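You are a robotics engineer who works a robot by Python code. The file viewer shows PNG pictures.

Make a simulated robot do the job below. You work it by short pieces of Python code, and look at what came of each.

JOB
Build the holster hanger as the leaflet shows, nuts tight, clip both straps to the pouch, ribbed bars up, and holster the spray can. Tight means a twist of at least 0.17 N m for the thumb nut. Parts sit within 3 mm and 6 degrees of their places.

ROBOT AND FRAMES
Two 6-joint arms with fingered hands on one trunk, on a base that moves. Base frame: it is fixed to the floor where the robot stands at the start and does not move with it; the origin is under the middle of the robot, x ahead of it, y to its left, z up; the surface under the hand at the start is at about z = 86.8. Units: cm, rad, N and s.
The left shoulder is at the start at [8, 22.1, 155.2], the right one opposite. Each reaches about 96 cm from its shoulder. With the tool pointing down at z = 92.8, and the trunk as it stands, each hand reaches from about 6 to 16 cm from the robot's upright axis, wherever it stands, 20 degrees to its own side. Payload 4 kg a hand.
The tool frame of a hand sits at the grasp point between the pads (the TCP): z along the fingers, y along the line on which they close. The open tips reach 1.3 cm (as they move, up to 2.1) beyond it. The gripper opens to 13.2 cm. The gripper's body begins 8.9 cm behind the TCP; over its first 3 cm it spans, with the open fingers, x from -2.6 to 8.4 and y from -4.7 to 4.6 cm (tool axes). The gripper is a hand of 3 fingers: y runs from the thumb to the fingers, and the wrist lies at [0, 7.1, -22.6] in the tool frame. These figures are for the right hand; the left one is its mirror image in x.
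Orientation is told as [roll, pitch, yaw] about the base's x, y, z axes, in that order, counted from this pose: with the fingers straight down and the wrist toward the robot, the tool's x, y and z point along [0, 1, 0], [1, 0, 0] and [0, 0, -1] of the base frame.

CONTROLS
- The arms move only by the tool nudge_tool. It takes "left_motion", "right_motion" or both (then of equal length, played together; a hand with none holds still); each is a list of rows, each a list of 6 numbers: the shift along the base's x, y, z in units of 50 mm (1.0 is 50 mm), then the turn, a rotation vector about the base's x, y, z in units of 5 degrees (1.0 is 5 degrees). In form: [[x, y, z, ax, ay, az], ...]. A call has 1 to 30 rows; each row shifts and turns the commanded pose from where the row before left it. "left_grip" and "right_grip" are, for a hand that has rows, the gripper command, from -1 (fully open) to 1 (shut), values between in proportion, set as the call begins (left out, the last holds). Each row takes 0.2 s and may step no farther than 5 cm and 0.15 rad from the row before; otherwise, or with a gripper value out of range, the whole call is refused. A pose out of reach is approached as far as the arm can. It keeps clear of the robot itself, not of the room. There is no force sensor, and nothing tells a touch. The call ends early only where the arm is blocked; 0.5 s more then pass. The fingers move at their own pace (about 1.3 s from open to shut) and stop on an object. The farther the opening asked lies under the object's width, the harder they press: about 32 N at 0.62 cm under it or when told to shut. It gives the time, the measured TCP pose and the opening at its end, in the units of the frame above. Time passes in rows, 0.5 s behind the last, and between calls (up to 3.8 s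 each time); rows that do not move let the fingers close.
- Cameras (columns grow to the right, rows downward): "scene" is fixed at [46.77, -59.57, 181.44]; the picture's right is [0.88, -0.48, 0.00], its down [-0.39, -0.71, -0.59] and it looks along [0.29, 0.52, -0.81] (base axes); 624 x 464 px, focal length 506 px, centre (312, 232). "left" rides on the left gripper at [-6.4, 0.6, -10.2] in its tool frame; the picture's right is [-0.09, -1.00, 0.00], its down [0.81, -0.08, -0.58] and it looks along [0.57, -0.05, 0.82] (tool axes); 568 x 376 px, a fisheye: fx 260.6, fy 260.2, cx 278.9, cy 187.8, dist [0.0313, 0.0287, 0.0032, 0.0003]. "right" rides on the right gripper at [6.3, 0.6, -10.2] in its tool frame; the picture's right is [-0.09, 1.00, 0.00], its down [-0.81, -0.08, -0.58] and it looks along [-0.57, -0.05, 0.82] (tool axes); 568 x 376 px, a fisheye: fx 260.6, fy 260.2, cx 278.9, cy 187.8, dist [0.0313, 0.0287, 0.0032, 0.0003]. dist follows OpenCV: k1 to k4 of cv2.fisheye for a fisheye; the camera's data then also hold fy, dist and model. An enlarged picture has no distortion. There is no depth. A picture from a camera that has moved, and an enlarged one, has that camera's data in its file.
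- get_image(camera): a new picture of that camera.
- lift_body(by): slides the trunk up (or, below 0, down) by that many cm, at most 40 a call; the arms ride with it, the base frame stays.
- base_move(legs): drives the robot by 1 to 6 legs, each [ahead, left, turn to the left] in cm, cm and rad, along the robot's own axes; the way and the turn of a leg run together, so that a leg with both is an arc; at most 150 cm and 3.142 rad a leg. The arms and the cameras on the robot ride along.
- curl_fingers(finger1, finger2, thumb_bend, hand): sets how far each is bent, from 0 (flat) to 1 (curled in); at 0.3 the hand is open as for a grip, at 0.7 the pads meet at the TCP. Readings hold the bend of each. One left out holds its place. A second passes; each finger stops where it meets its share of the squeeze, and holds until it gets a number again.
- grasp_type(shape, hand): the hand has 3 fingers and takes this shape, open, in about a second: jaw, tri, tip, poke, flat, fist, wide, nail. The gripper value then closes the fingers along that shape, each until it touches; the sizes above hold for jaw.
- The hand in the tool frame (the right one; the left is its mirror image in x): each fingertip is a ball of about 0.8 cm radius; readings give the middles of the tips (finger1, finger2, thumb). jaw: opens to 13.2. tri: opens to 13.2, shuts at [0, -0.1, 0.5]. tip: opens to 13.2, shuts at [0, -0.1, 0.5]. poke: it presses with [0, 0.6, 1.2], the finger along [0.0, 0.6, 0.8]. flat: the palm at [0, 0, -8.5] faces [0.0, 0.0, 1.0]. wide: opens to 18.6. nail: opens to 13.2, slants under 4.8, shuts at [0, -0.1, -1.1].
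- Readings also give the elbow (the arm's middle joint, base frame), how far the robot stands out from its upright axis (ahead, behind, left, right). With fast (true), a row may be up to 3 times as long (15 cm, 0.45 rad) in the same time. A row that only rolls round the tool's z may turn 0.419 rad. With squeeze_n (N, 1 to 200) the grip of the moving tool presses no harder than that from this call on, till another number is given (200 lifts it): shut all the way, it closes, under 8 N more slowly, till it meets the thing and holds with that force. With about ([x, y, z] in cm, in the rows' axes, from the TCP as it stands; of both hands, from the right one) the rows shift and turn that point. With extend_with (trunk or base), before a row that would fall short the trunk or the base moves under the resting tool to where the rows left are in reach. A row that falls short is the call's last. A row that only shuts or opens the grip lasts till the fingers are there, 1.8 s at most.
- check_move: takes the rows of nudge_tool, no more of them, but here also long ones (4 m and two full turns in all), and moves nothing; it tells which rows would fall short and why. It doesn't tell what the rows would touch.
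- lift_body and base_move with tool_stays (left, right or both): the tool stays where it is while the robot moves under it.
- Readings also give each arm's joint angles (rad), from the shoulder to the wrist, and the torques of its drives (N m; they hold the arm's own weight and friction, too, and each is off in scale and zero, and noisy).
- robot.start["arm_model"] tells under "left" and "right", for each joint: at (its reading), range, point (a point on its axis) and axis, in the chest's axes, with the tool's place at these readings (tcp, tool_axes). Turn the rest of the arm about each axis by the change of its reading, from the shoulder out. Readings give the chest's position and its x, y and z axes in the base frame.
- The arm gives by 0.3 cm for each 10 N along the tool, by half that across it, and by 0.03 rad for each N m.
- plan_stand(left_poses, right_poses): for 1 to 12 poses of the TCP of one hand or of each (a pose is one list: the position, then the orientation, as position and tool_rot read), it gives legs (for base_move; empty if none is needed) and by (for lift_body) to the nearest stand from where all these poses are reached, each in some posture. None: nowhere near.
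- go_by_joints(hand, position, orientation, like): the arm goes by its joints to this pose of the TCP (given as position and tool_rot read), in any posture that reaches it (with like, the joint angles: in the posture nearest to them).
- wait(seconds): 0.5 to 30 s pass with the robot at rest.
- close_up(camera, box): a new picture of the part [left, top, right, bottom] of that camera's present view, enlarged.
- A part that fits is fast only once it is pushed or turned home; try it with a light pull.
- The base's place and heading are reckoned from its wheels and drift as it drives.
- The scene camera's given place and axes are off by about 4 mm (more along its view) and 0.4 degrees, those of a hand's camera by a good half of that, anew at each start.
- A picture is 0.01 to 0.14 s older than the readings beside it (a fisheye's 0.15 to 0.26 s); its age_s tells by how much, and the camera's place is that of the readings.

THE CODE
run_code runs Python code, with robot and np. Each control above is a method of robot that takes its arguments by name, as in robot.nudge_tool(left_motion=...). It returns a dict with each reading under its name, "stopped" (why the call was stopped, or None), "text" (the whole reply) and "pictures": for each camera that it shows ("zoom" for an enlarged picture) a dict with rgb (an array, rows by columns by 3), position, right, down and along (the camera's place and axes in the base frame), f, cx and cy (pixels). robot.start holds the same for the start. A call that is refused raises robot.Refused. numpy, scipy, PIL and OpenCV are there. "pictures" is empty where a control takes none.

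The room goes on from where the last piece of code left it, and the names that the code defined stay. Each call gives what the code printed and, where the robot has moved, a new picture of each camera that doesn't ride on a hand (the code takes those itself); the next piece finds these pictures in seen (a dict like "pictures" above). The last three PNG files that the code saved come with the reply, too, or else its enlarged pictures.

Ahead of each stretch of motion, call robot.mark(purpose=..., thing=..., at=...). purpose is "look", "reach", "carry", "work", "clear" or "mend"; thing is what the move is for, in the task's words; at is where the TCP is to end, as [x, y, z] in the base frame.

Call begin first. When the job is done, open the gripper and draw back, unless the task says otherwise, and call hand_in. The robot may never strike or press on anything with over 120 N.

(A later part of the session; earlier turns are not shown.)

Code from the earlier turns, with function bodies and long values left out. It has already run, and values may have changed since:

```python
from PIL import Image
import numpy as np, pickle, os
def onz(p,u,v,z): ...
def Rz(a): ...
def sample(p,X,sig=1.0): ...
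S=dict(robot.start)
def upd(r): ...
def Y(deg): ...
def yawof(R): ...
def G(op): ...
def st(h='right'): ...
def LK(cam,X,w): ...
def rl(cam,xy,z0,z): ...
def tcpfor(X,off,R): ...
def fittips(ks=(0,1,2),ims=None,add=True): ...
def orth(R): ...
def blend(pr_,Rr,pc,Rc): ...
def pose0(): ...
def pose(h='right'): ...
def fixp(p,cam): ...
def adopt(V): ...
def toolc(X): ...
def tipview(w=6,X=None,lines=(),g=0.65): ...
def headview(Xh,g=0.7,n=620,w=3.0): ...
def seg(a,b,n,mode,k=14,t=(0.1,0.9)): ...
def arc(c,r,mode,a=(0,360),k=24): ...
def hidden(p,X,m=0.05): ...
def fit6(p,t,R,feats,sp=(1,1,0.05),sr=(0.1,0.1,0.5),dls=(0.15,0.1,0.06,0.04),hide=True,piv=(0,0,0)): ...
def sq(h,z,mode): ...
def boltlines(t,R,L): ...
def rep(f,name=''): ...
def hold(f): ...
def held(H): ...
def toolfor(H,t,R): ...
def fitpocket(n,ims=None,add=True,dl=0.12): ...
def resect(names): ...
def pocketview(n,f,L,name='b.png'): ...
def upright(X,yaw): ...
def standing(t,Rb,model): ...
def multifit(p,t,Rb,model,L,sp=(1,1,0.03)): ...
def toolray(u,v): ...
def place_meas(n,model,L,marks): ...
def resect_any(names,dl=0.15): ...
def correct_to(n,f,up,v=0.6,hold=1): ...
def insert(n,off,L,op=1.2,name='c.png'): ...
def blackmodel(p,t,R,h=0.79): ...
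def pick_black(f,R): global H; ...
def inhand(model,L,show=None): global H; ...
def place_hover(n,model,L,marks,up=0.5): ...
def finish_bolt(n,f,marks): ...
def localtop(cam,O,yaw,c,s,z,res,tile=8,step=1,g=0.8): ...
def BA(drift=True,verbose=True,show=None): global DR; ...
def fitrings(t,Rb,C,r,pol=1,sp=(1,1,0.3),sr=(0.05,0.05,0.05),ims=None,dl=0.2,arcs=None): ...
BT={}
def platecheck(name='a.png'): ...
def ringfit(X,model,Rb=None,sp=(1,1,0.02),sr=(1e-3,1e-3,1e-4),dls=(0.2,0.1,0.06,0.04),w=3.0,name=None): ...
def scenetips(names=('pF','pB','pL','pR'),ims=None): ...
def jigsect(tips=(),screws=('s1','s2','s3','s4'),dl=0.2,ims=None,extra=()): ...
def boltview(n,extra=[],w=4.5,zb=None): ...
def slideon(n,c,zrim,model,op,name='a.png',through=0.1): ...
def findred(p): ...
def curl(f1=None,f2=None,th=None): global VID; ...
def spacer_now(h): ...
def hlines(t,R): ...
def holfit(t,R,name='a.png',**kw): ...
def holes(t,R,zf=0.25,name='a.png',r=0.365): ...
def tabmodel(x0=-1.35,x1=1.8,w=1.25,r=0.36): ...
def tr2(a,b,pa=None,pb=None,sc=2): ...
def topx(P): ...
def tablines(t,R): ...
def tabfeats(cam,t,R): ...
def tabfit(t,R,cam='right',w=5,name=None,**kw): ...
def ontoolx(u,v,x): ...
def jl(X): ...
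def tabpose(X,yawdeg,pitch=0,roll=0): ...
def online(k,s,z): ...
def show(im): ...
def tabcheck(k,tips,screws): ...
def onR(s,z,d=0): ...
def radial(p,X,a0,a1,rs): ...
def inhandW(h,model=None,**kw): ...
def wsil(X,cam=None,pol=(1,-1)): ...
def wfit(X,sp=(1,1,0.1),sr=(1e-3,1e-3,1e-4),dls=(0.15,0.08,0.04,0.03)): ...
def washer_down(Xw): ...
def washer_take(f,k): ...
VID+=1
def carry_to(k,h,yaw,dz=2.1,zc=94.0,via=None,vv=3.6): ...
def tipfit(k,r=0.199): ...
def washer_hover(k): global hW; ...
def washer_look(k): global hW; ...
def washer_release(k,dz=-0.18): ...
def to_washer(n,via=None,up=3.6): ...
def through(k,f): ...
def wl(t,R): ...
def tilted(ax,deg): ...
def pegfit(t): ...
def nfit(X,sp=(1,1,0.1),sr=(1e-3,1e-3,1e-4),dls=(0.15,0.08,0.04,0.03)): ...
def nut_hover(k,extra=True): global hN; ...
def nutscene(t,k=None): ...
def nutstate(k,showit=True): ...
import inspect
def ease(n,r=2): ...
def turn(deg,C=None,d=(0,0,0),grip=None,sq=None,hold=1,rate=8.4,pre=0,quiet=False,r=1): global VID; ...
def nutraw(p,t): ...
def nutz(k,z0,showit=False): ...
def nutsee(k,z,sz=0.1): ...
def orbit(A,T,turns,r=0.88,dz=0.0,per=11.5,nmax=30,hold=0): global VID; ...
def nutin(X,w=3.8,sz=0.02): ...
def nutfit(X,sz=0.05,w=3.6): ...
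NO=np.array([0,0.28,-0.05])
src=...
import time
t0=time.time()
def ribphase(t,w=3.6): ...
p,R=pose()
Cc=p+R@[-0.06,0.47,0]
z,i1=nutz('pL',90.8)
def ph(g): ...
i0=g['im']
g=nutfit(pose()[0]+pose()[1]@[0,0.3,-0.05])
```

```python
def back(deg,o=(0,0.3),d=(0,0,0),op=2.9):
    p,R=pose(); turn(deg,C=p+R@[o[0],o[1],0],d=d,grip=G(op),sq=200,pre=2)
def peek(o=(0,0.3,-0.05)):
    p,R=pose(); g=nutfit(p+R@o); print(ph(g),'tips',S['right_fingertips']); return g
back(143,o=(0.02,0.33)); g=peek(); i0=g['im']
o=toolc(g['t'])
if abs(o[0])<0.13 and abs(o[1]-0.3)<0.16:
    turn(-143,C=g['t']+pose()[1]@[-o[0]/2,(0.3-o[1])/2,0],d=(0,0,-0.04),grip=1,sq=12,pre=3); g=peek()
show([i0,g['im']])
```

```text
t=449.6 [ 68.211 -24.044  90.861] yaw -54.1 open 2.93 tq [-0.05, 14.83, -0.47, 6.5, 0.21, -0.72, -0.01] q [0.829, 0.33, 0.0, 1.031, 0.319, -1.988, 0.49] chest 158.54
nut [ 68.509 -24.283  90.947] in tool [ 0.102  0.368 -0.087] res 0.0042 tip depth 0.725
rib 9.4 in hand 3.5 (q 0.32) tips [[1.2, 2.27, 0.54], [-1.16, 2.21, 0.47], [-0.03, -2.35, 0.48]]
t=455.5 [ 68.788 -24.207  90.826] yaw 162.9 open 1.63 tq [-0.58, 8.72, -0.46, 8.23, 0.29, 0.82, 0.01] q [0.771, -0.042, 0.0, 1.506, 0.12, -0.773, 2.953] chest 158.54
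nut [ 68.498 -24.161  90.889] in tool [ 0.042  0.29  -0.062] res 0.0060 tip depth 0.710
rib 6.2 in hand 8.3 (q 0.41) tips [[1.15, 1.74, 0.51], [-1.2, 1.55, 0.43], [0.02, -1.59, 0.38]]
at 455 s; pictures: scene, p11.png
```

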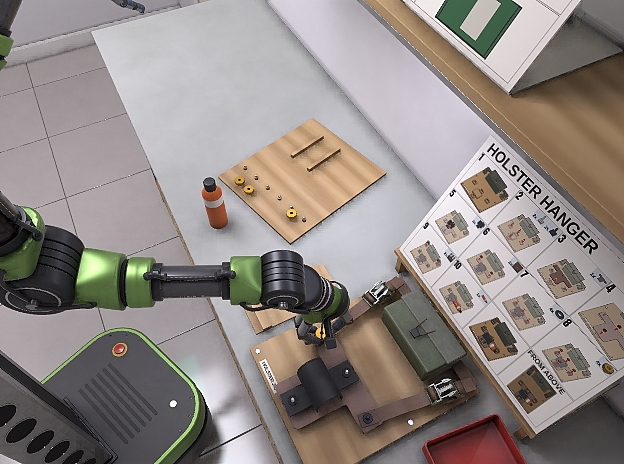

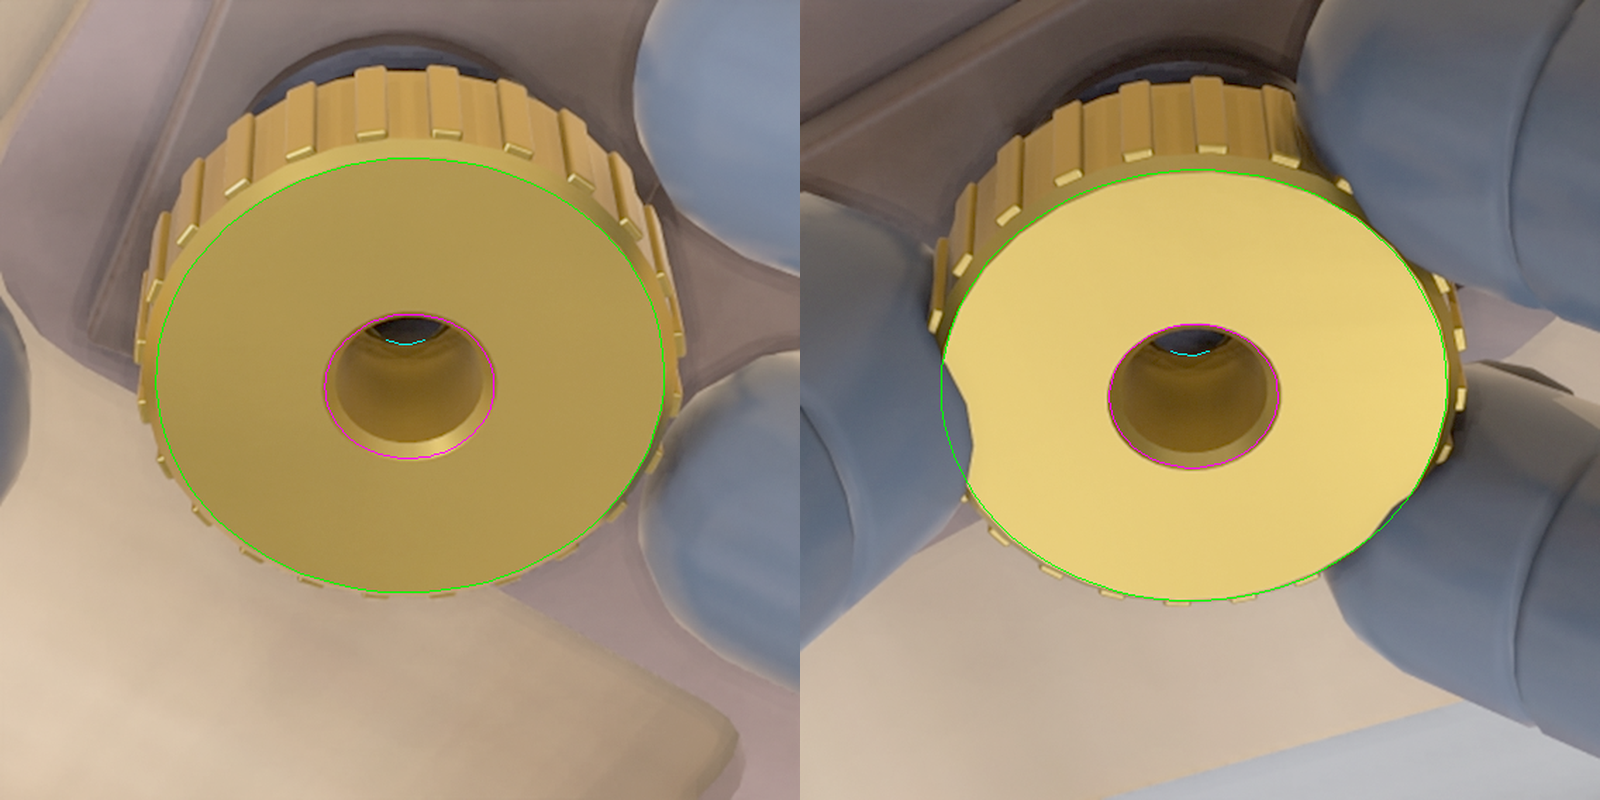

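```python
def cycle(deg=143,sq=12,dz=-0.03,d=(0,0,0),o0=(0.04,0.33)):
    back(deg,o=o0,d=d); g=peek(); i0=g['im']; o=toolc(g['t'])
    if abs(o[0])<0.15 and abs(o[1]-0.3)<0.18:
        turn(-deg,C=g['t']+pose()[1]@[-o[0]/2,(0.3-o[1])/2,0],d=(0,0,dz),grip=1,sq=sq,pre=3); g=peek()
    else: print('off centre, no stroke')
    show([i0,g['im']]); return g
g=cycle(d=Y(-54)@[0.05,0.04,0])
```

```text
t=461.1 [ 68.321 -24.007  90.806] yaw -54.1 open 3.06 tq [0.6, 14.49, -0.83, 5.25, 0.15, -0.78, -0.22] q [0.826, 0.332, 0.0, 1.033, 0.318, -1.986, 0.494] chest 158.47
nut [ 68.548 -24.235  90.867] in tool [ 0.05   0.317 -0.061] res 0.0038 tip depth 0.705
rib 5.8 in hand 15.0 (q 0.36) tips [[1.1, 2.32, 0.5], [-1.19, 2.19, 0.5], [-0.01, -2.37, 0.34]]
t=467.0 [ 68.783 -24.326  90.795] yaw 163.0 open 1.68 tq [-0.4, 9.75, -1.11, 6.66, 0.16, 0.45, 0.05] q [0.773, -0.04, 0.0, 1.504, 0.126, -0.778, 2.946] chest 158.55
nut [ 68.5   -24.299  90.834] in tool [ 0.057  0.279 -0.037] res 0.0064 tip depth 0.670
rib 5.7 in hand 7.6 (q 0.07) tips [[1.27, 1.55, 0.5], [-1.18, 1.62, 0.48], [-0.03, -1.5, 0.25]]
at 467 s; pictures: scene, p0.png
```

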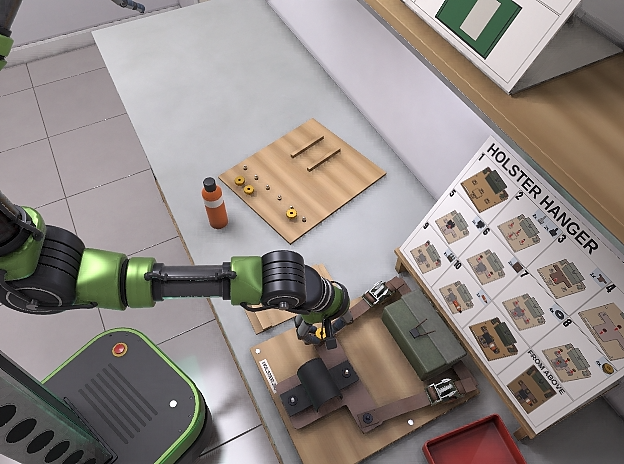

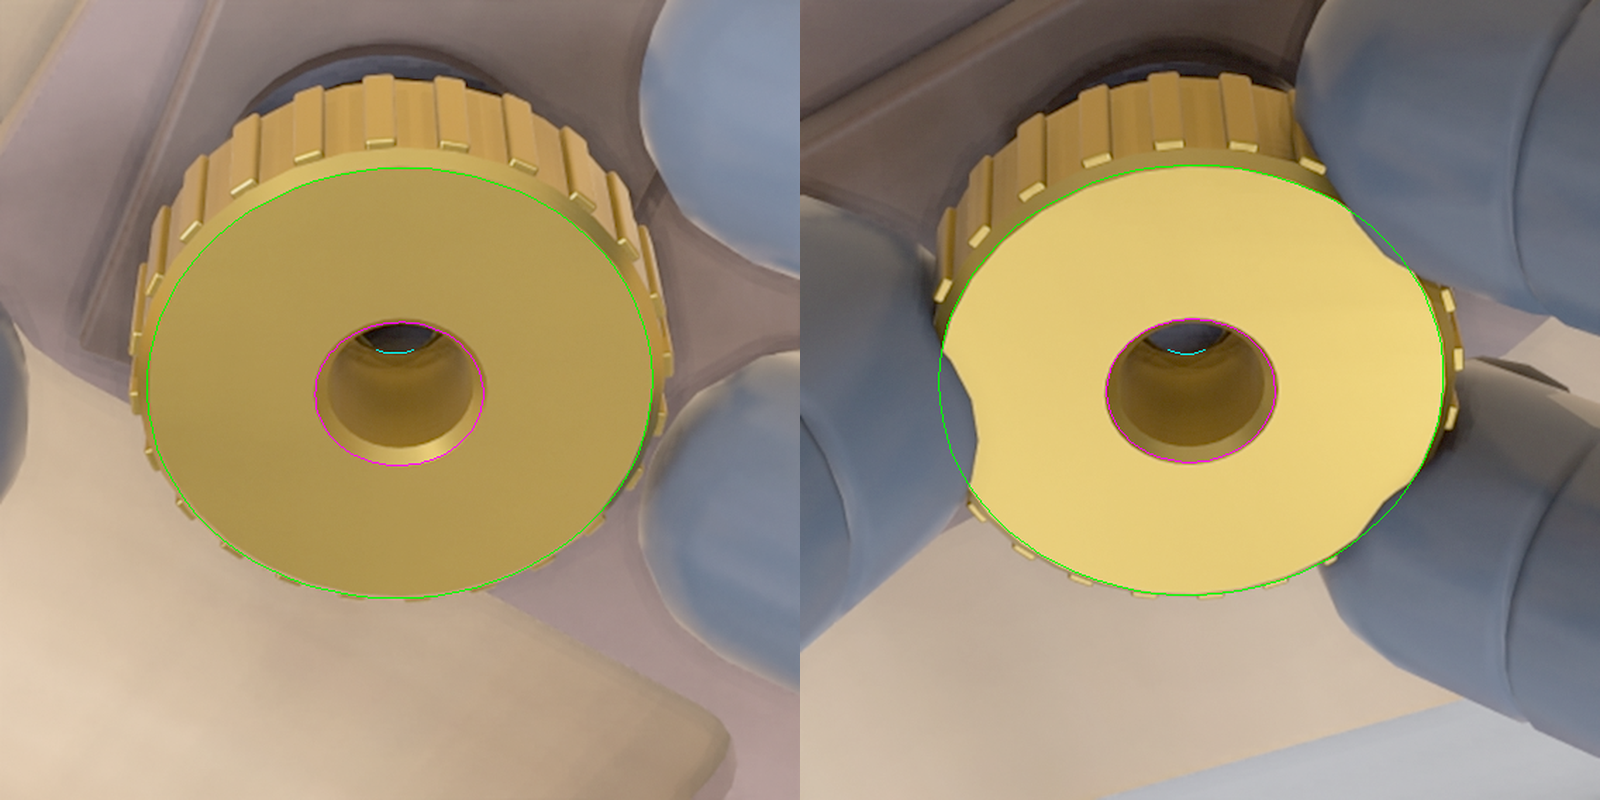

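```python
def ribphase(t,w=3.6):
    p=LK('right',t,w); u=(p['position']-t)[:2]; a0=np.arctan2(u[1],u[0]); a=a0+np.radians(np.arange(-37.5,22.5,0.25)); best=(0,0)
    for dz in np.arange(-0.4,-0.04,0.02):
        X=t+np.c_[1.255*np.cos(a),1.255*np.sin(a),dz+0*a]; v=np.nan_to_num(sample(p,X[:,None],1.0))[:,0,:].sum(-1)
        v=v-np.polyval(np.polyfit(a-a0,v,2),a-a0); c=(v*np.exp(1j*24*a)).mean()
        if abs(c)>best[1]: best=(np.degrees(np.angle(c))/24%15,abs(c),dz)
    return best[0],best[1]
print(ph(g))
g=cycle(d=Y(-54)@[0.03,0.0,0])
```

```text
rib 12.8 in hand 14.8 (q 6.74)
t=472.7 [ 68.187 -23.931  90.793] yaw -54.2 open 2.96 tq [0.26, 14.2, -0.04, 5.9, 0.14, -0.71, -0.32] q [0.827, 0.33, 0.0, 1.033, 0.321, -1.988, 0.494] chest 158.55
nut [ 68.561 -24.19   90.856] in tool [ 0.152  0.429 -0.064] res 0.0031 tip depth 0.660
rib 14.2 in hand 8.4 (q 14.00) tips [[1.27, 2.22, 0.44], [-1.24, 2.22, 0.5], [0.07, -2.23, 0.37]]
off centre, no stroke
at 473 s; pictures: scene, p1.png
```

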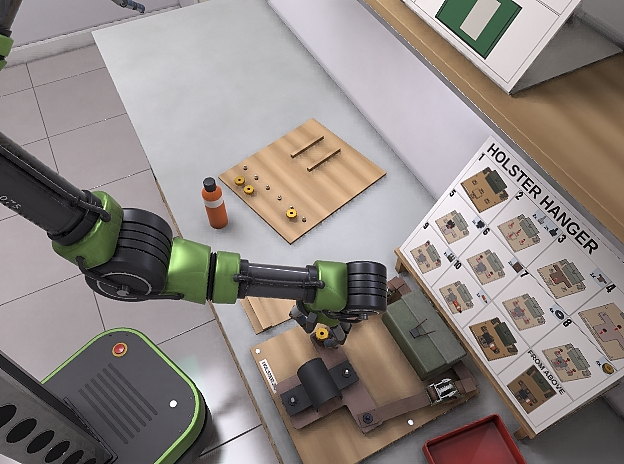

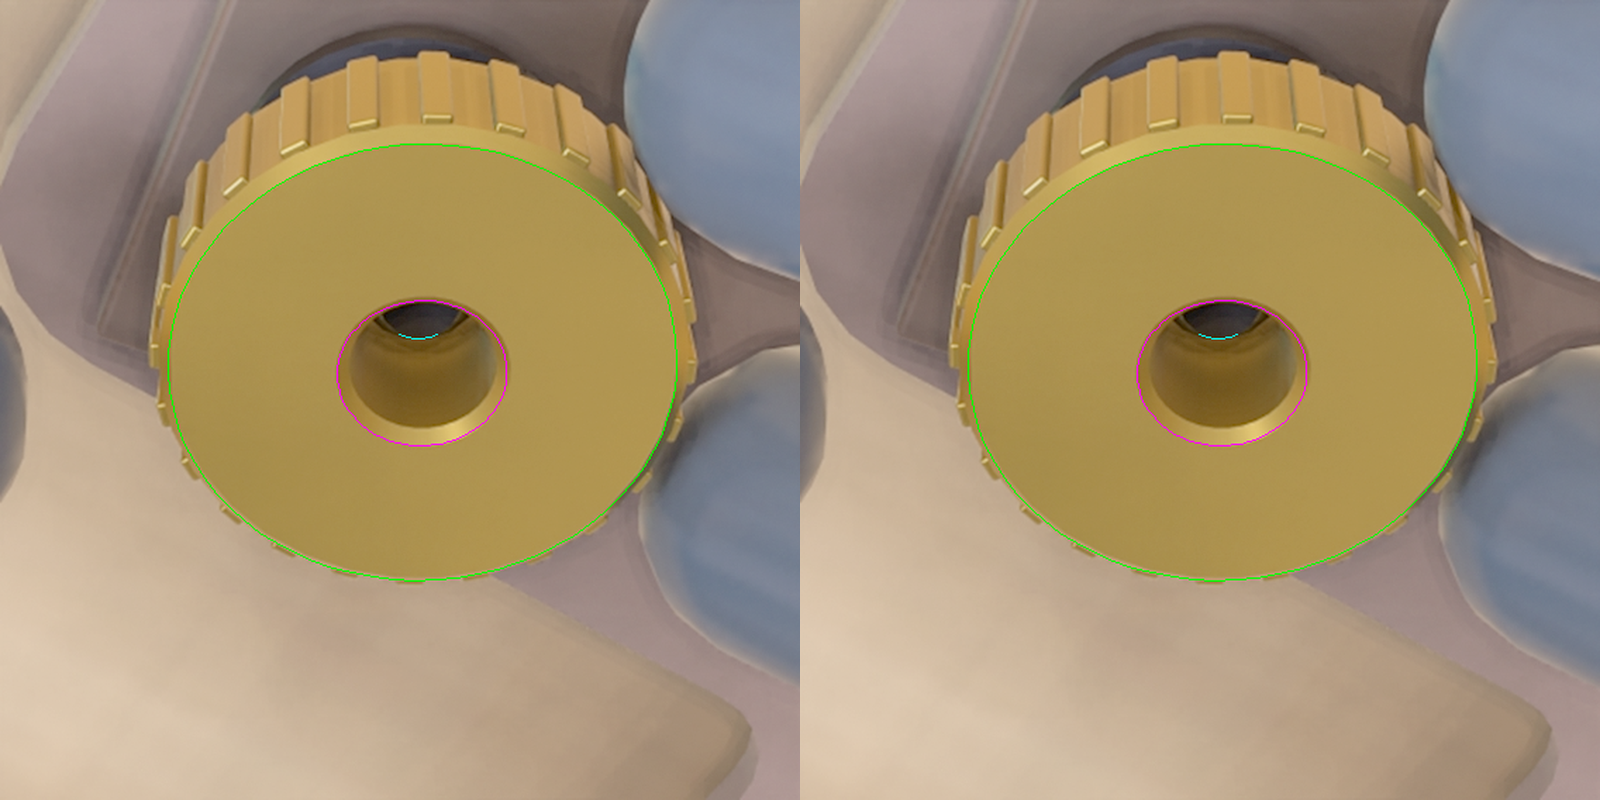

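```python
def stroke(g,deg,sq=12,dz=-0.02,trim=0.7,rate=8.4,hold=1):
    global VID
    p,R=pose(); o=toolc(g['t']); e=np.array([o[0],o[1]-0.3,0])*trim; c=R@(np.r_[o[:2],0]-e); n=2
    while (abs(deg)*ease(n,1)).max()>rate: n+=1
    w=ease(n,1); rows=np.zeros((n,6)); rows[:,5]=-deg*w/5; rows[:,2]=dz*w/5
    pre=np.zeros((3,6)); pre[0,:2]=(R@e)[:2]/5; rows=np.r_[pre,rows,np.zeros((hold,6))]
    kw={'right_motion':rows.tolist(),'about':[c[0],c[1],0.0]}; ck=robot.check_move(**kw)['text'].split('\n')[0]; assert 'every row' in ck,ck
    upd(robot.nudge_tool(right_grip=1,squeeze_n=sq,**kw)); VID+=1; p,R=pose()
    print('t=%.1f'%S['time_s'],p,'yaw %.2f'%yawof(R),'open',S['right_opening'],'tq',S['right_joint torques'],'J7',S['right_joint angles'][6])
i0=g['im']; stroke(g,143,sq=12); g=peek(); show([i0,g['im']])
```

```text
t=477.6 [ 68.813 -24.277  90.801] yaw 163.02 open 1.69 tq [-1.01, 11.11, 0.0, 7.18, 0.45, 1.3, 0.18] J7 2.941
nut [ 68.573 -24.265  90.848] in tool [ 0.058  0.233 -0.047] res 0.0048 tip depth 0.625
rib 6.9 in hand 8.9 (q 15.82) tips [[1.25, 1.6, 0.55], [-1.17, 1.56, 0.5], [0.03, -1.63, 0.36]]
at 478 s; pictures: scene, p2.png
```

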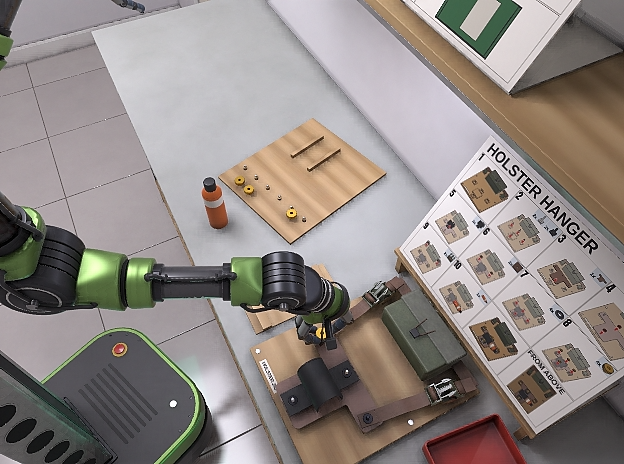

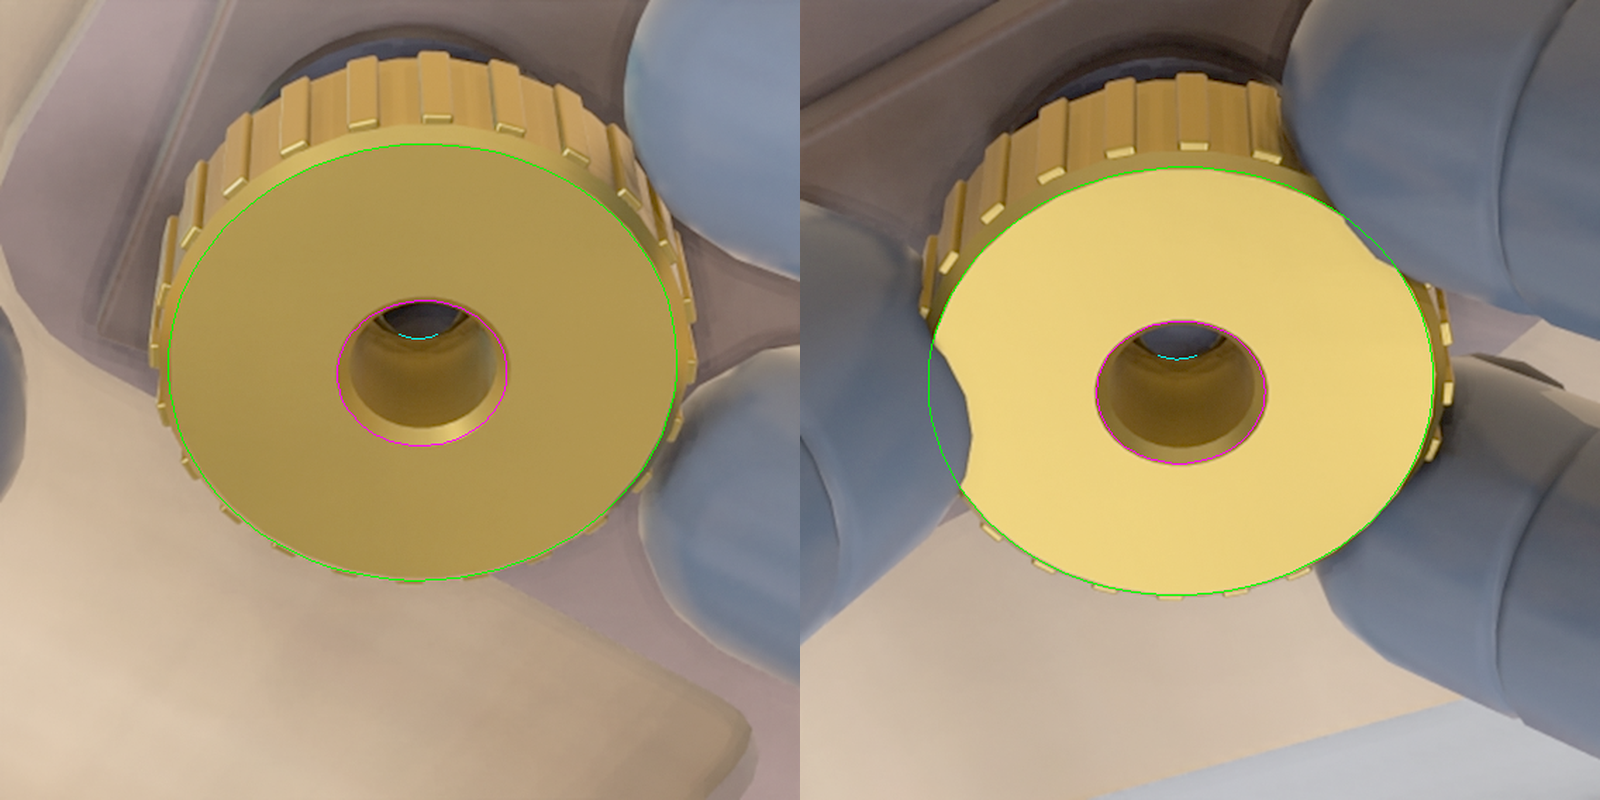

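```python
def cycle(deg=143,sq=12,dz=-0.02,d=(0,0,0),o0=(0.04,0.3),op=2.9):
    back(deg,o=o0,d=d,op=op); g=peek(); i0=g['im']; o=toolc(g['t'])
    if abs(o[0])<0.25 and abs(o[1]-0.3)<0.25: stroke(g,deg,sq,dz); g=peek()
    else: print('off centre, no stroke')
    show([i0,g['im']]); return g
g=cycle()
```

```text
t=483.0 [ 68.447 -24.055  90.841] yaw -54.4 open 2.97 tq [-0.05, 14.35, -0.53, 5.63, 0.13, -0.69, -0.21] q [0.827, 0.335, 0.0, 1.028, 0.323, -1.984, 0.496] chest 158.51
nut [ 68.616 -24.209  90.882] in tool [ 0.048  0.224 -0.042] res 0.0027 tip depth 0.625
rib 6.3 in hand 0.7 (q 17.25) tips [[1.13, 2.42, 0.49], [-1.26, 2.22, 0.51], [-0.06, -2.28, 0.4]]
t=488.4 [ 68.816 -24.299  90.852] yaw 162.97 open 1.48 tq [-0.85, 9.18, -0.42, 6.77, 0.92, 1.07, 0.54] J7 2.95
nut [ 68.505 -24.284  90.865] in tool [ 0.076  0.302 -0.013] res 0.0059 tip depth 0.565
rib 11.8 in hand 13.8 (q 7.93) tips [[1.18, 1.62, 0.51], [-1.22, 1.67, 0.42], [-0.04, -1.47, 0.44]]
at 488 s; pictures: scene, p3.png
```

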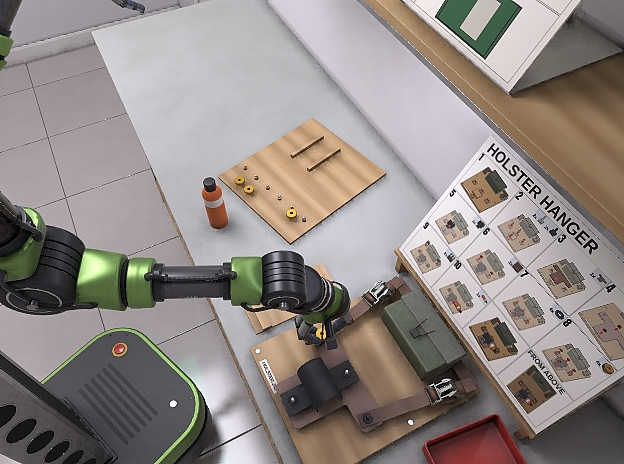

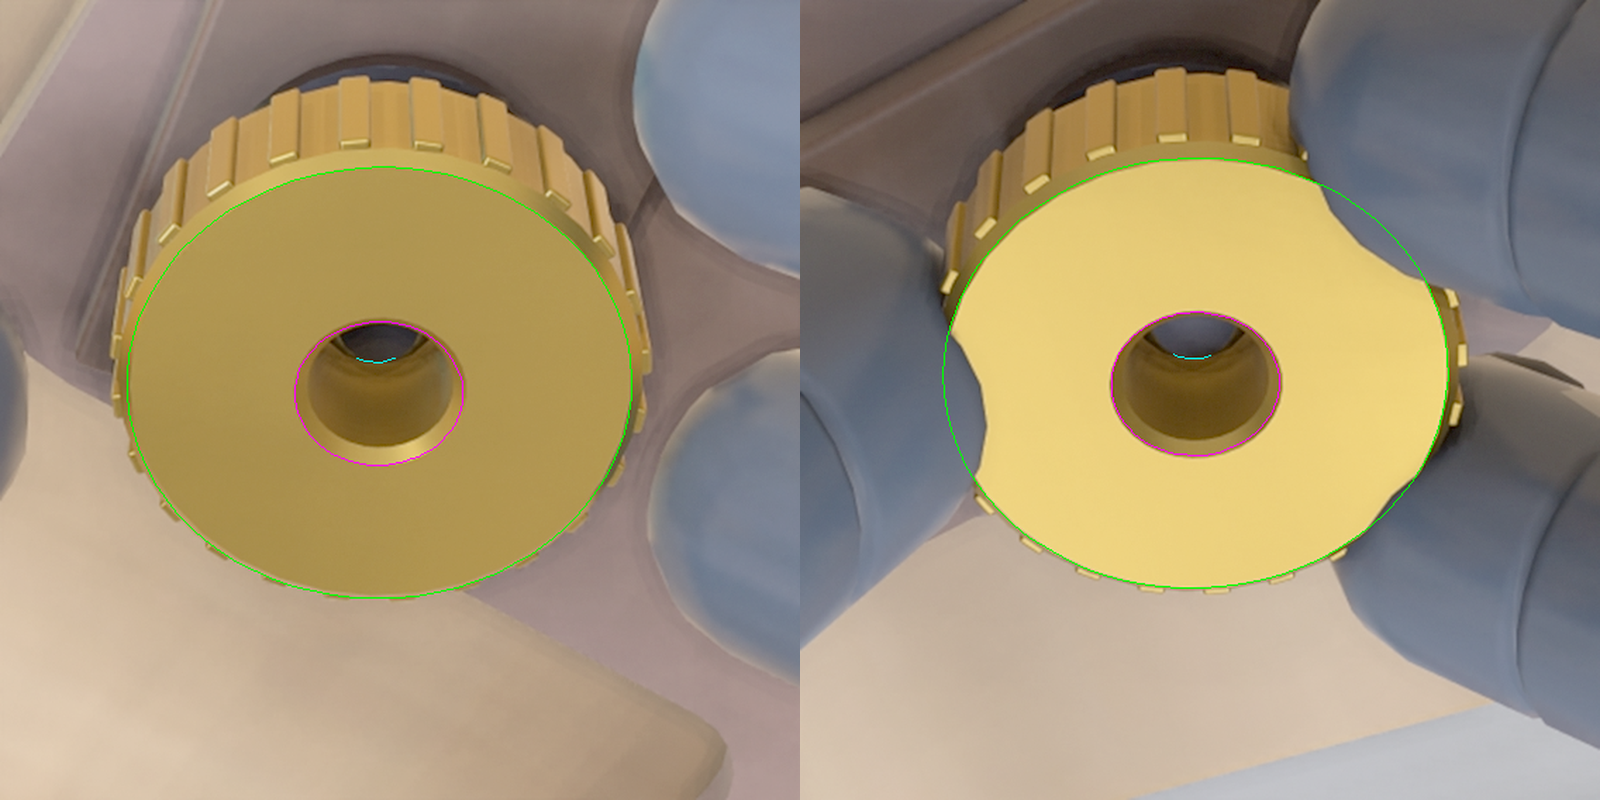

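```python
back(100,o=(0.04,0.3)); g=peek(); print(S['right_joint torques'])
f=tabfit(np.r_[BT['pL'][:2],88.95],Rz(np.radians(8.5)),'right',w=6)
```

```text
t=493.0 [ 68.599 -23.937  90.892] yaw -97.1 open 2.73 tq [1.05, 13.83, -0.92, 6.32, 0.35, -0.49, -0.17] q [0.899, 0.22, 0.0, 1.189, 0.63, -1.716, 1.133] chest 158.5
nut [ 68.599 -24.304  90.89 ] in tool [0.045 0.364 0.002] res 0.0056 tip depth 0.555
rib 12.7 in hand 4.9 (q 7.59) tips [[1.22, 2.23, 0.58], [-1.22, 2.33, 0.61], [0.03, -2.38, 0.38]]
[1.05, 13.83, -0.92, 6.32, 0.35, -0.49, -0.17]
tab [ 68.517 -24.294  88.963] tilt [ 3.4 -2.6] yaw 6.0 sd [0.027 0.013 0.047] [1.7 1.1 0.7] res 0.014 n 75
at 493 s; pictures: scene, 2143_zoom.png, 2144_zoom.png, 2145_zoom.png
```

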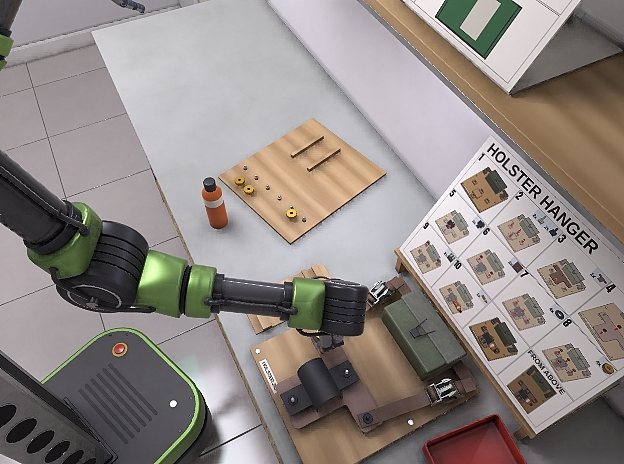

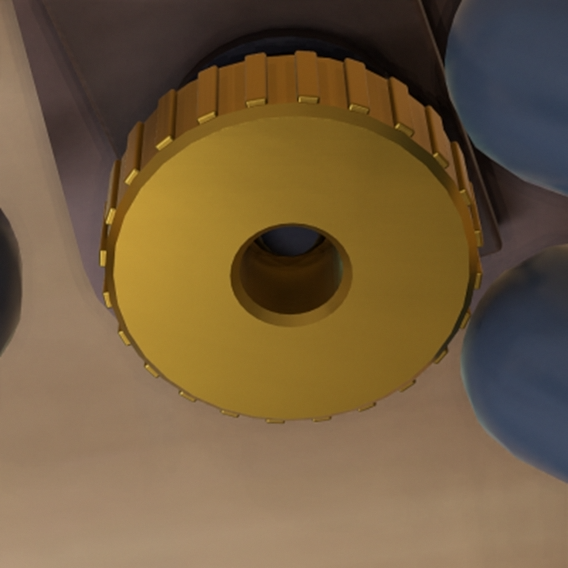

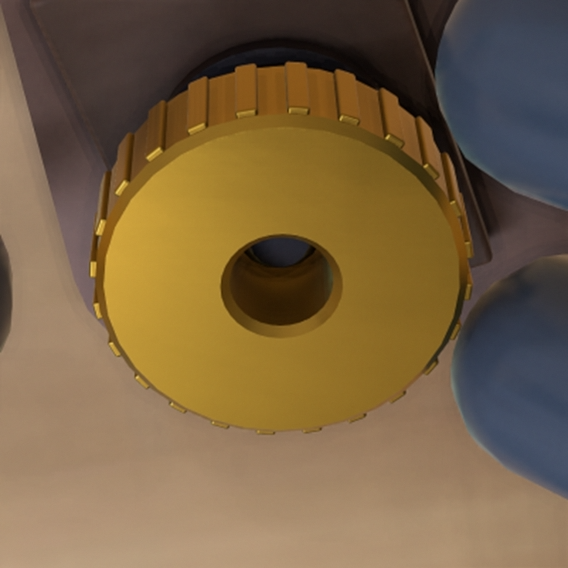

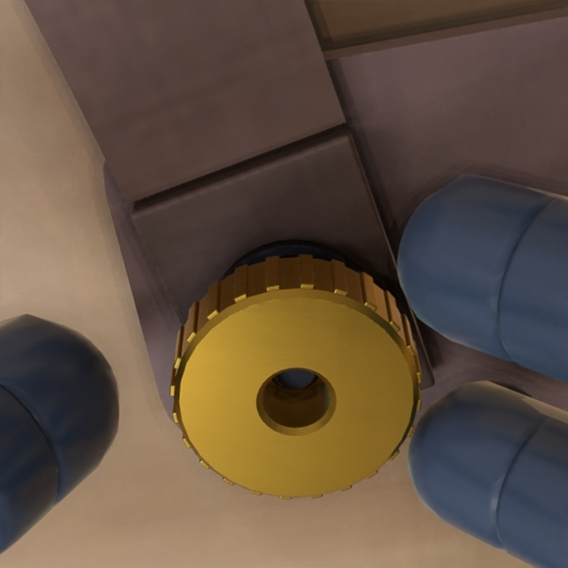

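```python
f=tabfit(np.r_[BT['pL'][:2],88.95],Rz(np.radians(7)),'right',w=6,sr=(1e-3,1e-3,0.5),sp=(1,1,0.1)); show(f['im'].resize((1000,1000)))
```

```text
tab [ 68.546 -24.243  89.012] tilt [-0. -0.] yaw 7.3 sd [0.037 0.01  0.063] [0.1 0.1 0.5] res 0.010 n 76
at 493 s; pictures: p4.png
```

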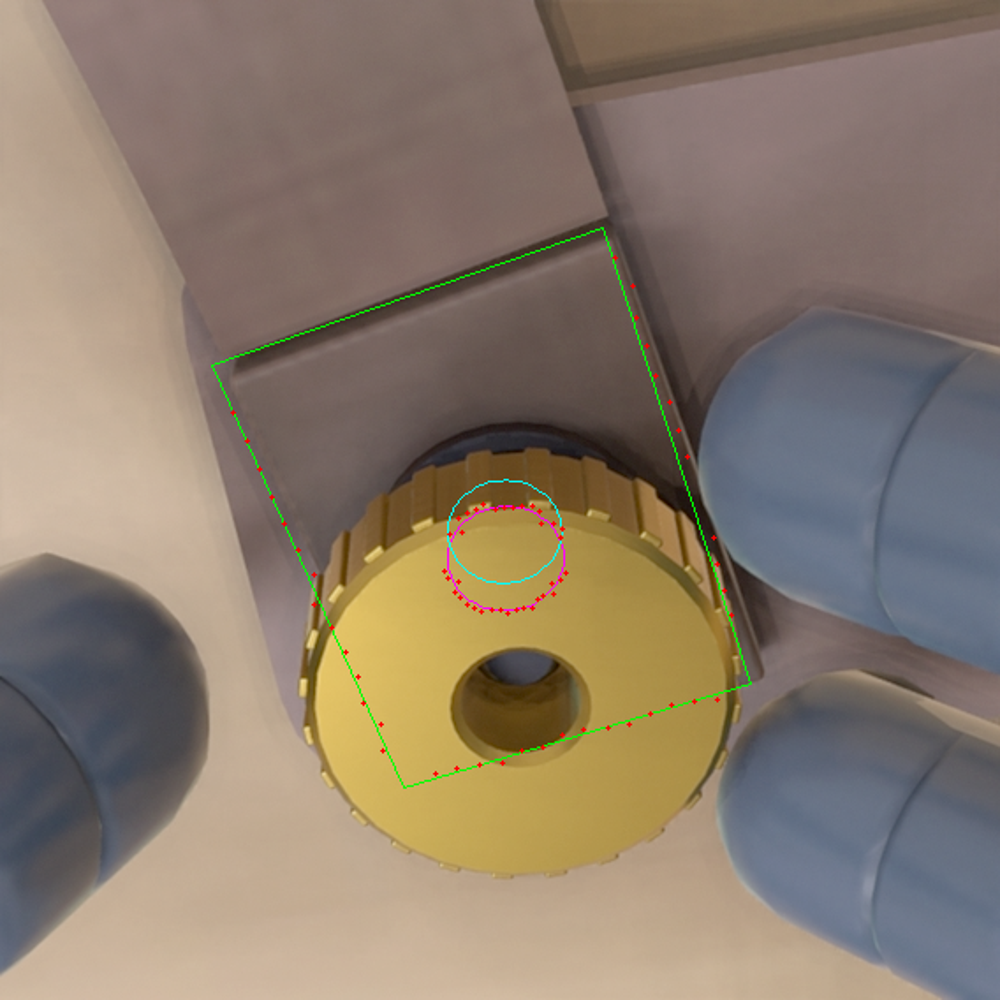

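```python
p=LK('right',np.r_[BT['pL'][:2],88.95]+Rz(np.radians(7))@[0.2,0,0],6); s=p['rgb'].shape[1]/1000
P=[onz(p,u*s,v*s,88.93) for u,v in((236,378),(603,242),(757,672),(312,545))]; print(np.array(P))
for a,b in((2,1),(3,0),(1,0)): d=P[b]-P[a]; print(np.degrees(np.arctan2(d[1],d[0])),np.linalg.norm(d))
```

```text
[[ 70.068 -22.889  88.93 ]
 [ 70.416 -25.203  88.93 ]
 [ 67.337 -25.683  88.93 ]
 [ 68.877 -23.05   88.93 ]]
8.858122746390677 3.1169841311113204
7.727875501521381 1.2019708158954026
98.56723503225129 2.340751422591993
at 493 s; pictures: 2148_zoom.png
```

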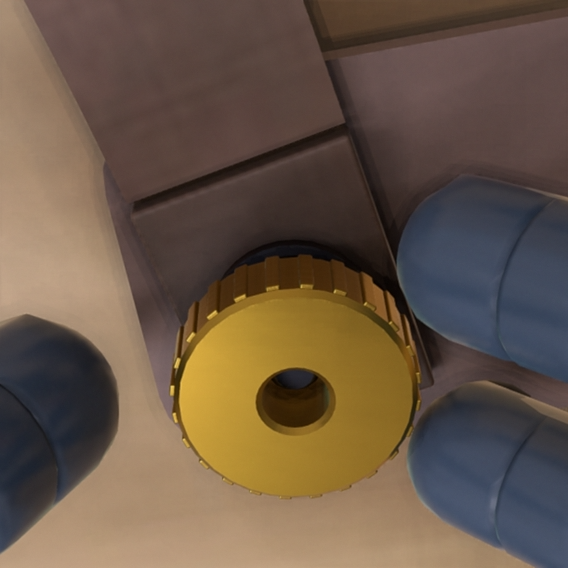

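```python
i0=g['im']; print(S['right_tool_rot']); stroke(g,37,sq=12,dz=0,rate=6); print(S['right_tool_rot']); g=peek(); show([i0,g['im']])
```

```text
[-0.004, 0.0, -1.695]
t=496.4 [ 68.872 -24.159  90.787] yaw -134.27 open 1.61 tq [-0.2, 9.78, -0.99, 6.94, 0.74, -0.37, 0.13] J7 1.646
[-0.003, -0.002, -2.342]
nut [ 68.609 -24.297  90.82 ] in tool [-0.092  0.283 -0.032] res 0.0055 tip depth 0.565
rib 0.1 in hand 14.4 (q 4.70) tips [[1.12, 1.46, 0.5], [-1.23, 1.73, 0.66], [0.02, -1.49, 0.29]]
at 496 s; pictures: scene, p5.png
```

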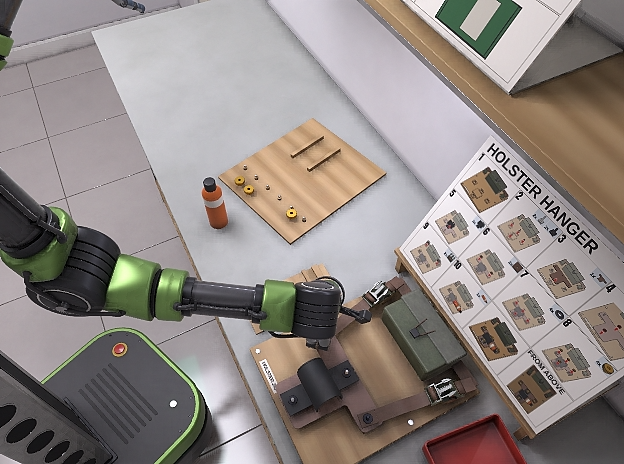

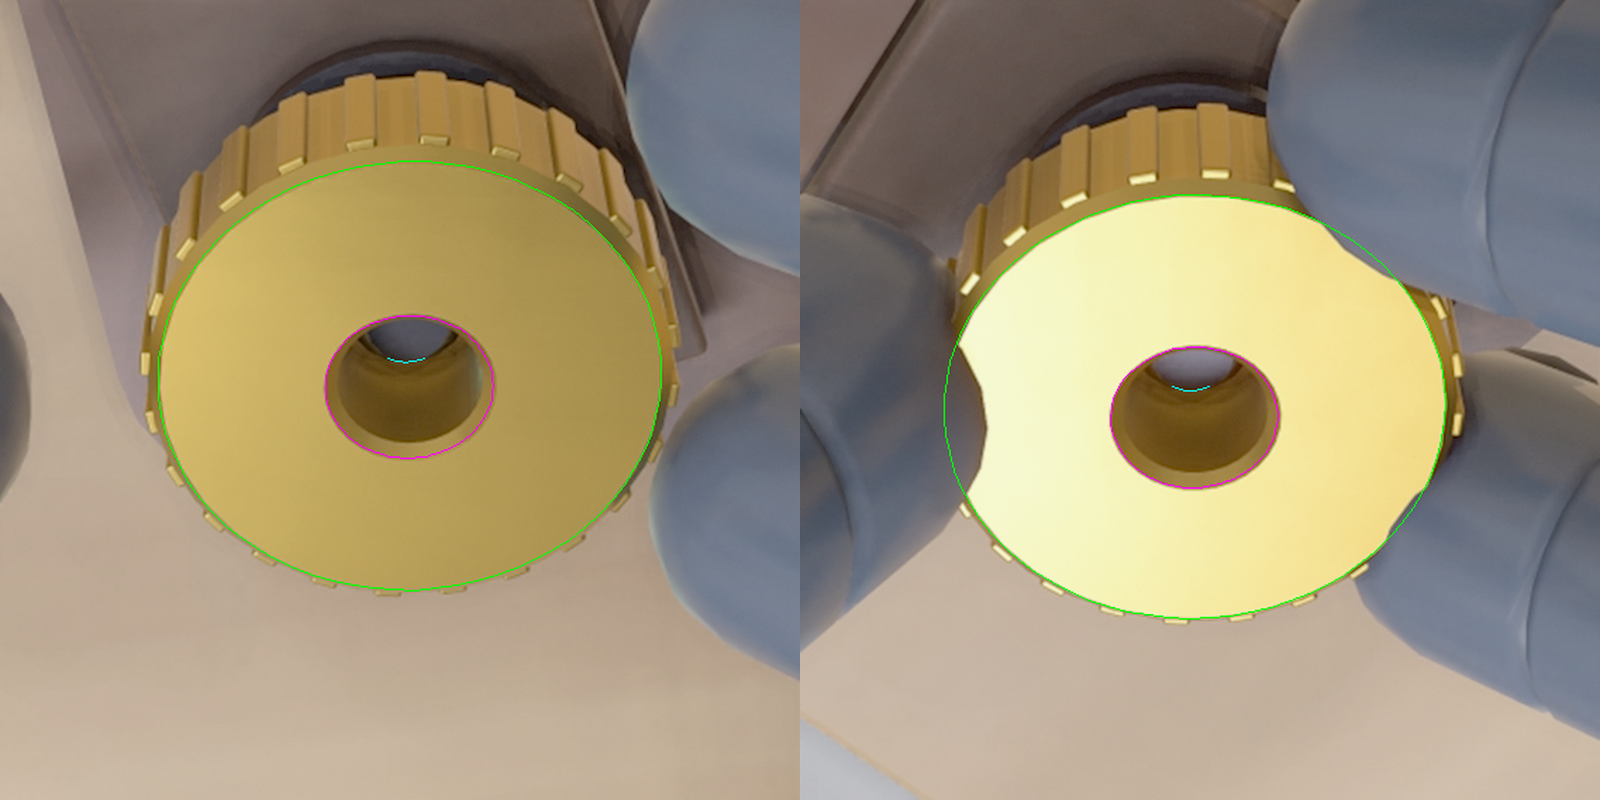

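```python
def ribphase(t,w=3.6,p=None):
    p=p or LK('right',t,w); u=(p['position']-t)[:2]; a0=np.arctan2(u[1],u[0]); a=a0+np.radians(np.arange(-RA[0],RA[1],0.25)); zs=np.arange(-0.45,-1.2,-0.005)
    X=t+np.stack([1.25*np.cos(a)[:,None]+0*zs,1.25*np.sin(a)[:,None]+0*zs,zs+0*a[:,None]],-1); V=np.nan_to_num(sample(p,X,0.7))
    y=(V[...,0]-V[...,2])/(V[...,0]+V[...,2]+10); m=np.clip((y-0.2)/0.15,0,1); v=m.sum(1)*0.005
    v=v-np.polyval(np.polyfit(a-a0,v,2),a-a0); c=(v*np.exp(1j*24*a)).mean()
    return np.degrees(np.angle(c))/24%15,abs(c)*100
RA=(15,30)
for RA in((15,30),(30,15),(22.5,22.5),(15,15)): print(RA,ph(g))
```

```text
(15, 30) rib 6.5 in hand 5.8 (q 0.77)
(30, 15) rib 14.3 in hand 13.6 (q 1.38)
(22.5, 22.5) rib 0.9 in hand 0.1 (q 0.93)
(15, 15) rib 7.3 in hand 6.5 (q 0.51)
at 496 s; pictures: 2156_zoom.png, 2157_zoom.png, 2158_zoom.png
```

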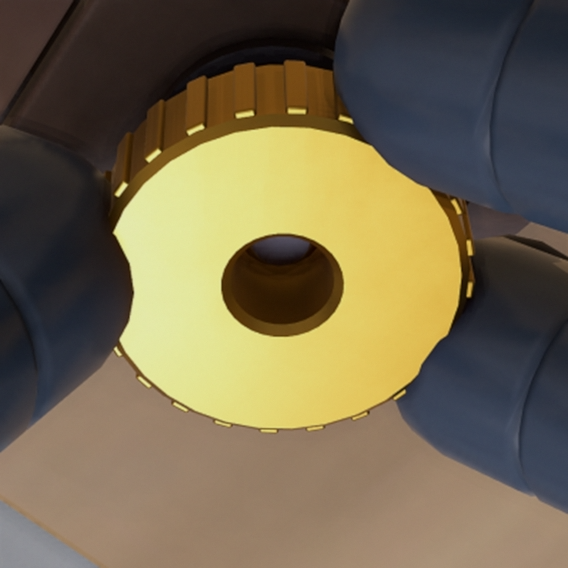

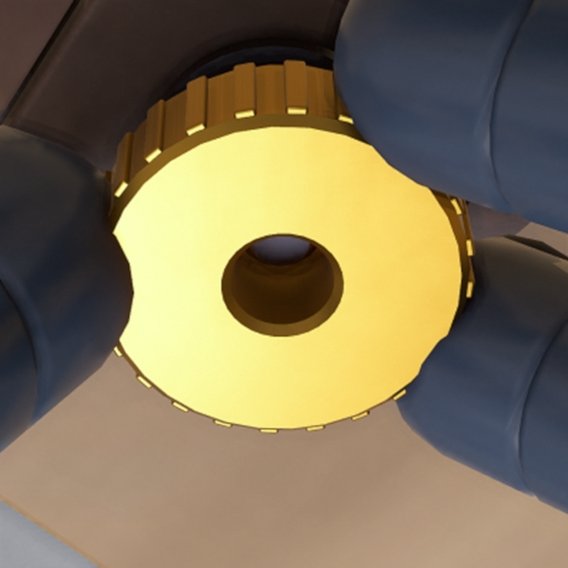

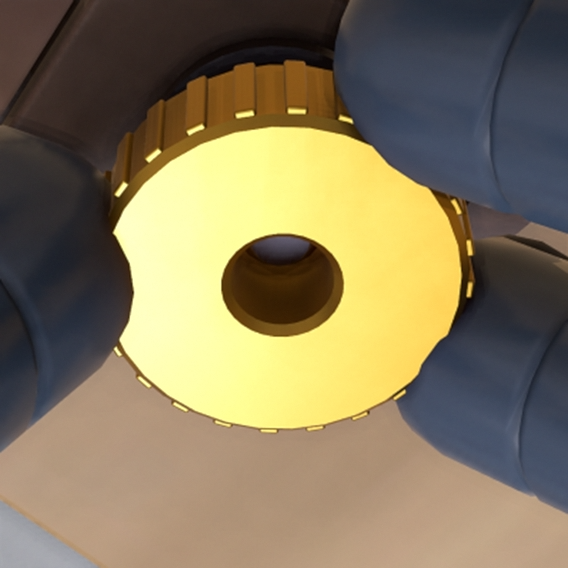

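```python
def ribphase(t,w=3.6,p=None,strip=False):
    p=p or LK('right',t,w); R=pose()[1]; a0=np.arctan2(-R[1,0],-R[0,0]); a=a0+np.radians(np.arange(-30,30,0.25)); rs=np.arange(1.12,1.34,0.005)
    X=t+np.stack([rs[:,None]*np.cos(a),rs[:,None]*np.sin(a),-0.1+0*a+0*rs[:,None]],-1); V=np.nan_to_num(sample(p,X,0.7))
    y=(V[...,1]-V[...,2])/(V[...,1]+V[...,2]+10); lo,hi=np.median(y[-5:]),np.median(y[:5]); v=np.clip((y-lo)/(hi-lo),0,1).sum(0)*0.005
    v=v-np.polyval(np.polyfit(a-a0,v,2),a-a0); c=(v*np.exp(1j*24*a)).mean()
    if strip: return Image.fromarray(V.astype(np.uint8)).resize((960,176))
    return np.degrees(np.angle(c))/24%15,abs(c)*100
print(ph(g)); show(ribphase(g['t'],strip=True))
```

```text
rib 7.0 in hand 6.3 (q 0.92)
at 496 s; pictures: p6.png
```

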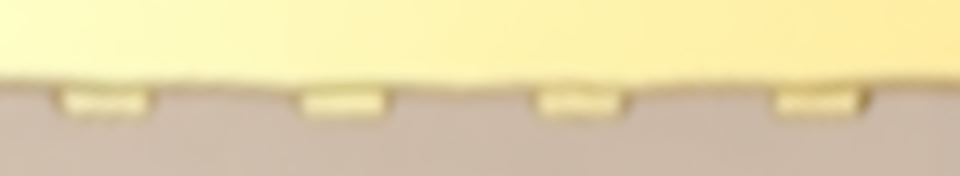

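```python
i0=g['im']; p,R=pose(); print(S['right_tool_rot'])
turn(-52,C=g['t'],rate=6); print(S['right_tool_rot']); g=peek(); show([i0,g['im']])
```

```text
[-0.003, -0.002, -2.342]
t=499.1 [ 68.75  -24.33   90.824] yaw 173.8 open 1.62 tq [-0.68, 9.44, -0.83, 6.31, 0.49, 0.58, 0.18] q [0.812, -0.031, 0.0, 1.494, 0.321, -0.82, 2.635] chest 158.51
[-0.001, 0.003, 3.035]
nut [ 68.468 -24.311  90.847] in tool [ 0.012  0.282 -0.024] res 0.0054 tip depth 0.545
rib 8.6 in hand 14.8 (q 0.79) tips [[1.16, 1.58, 0.48], [-1.31, 1.73, 0.51], [0.02, -1.49, 0.29]]
at 499 s; pictures: scene, p7.png
```

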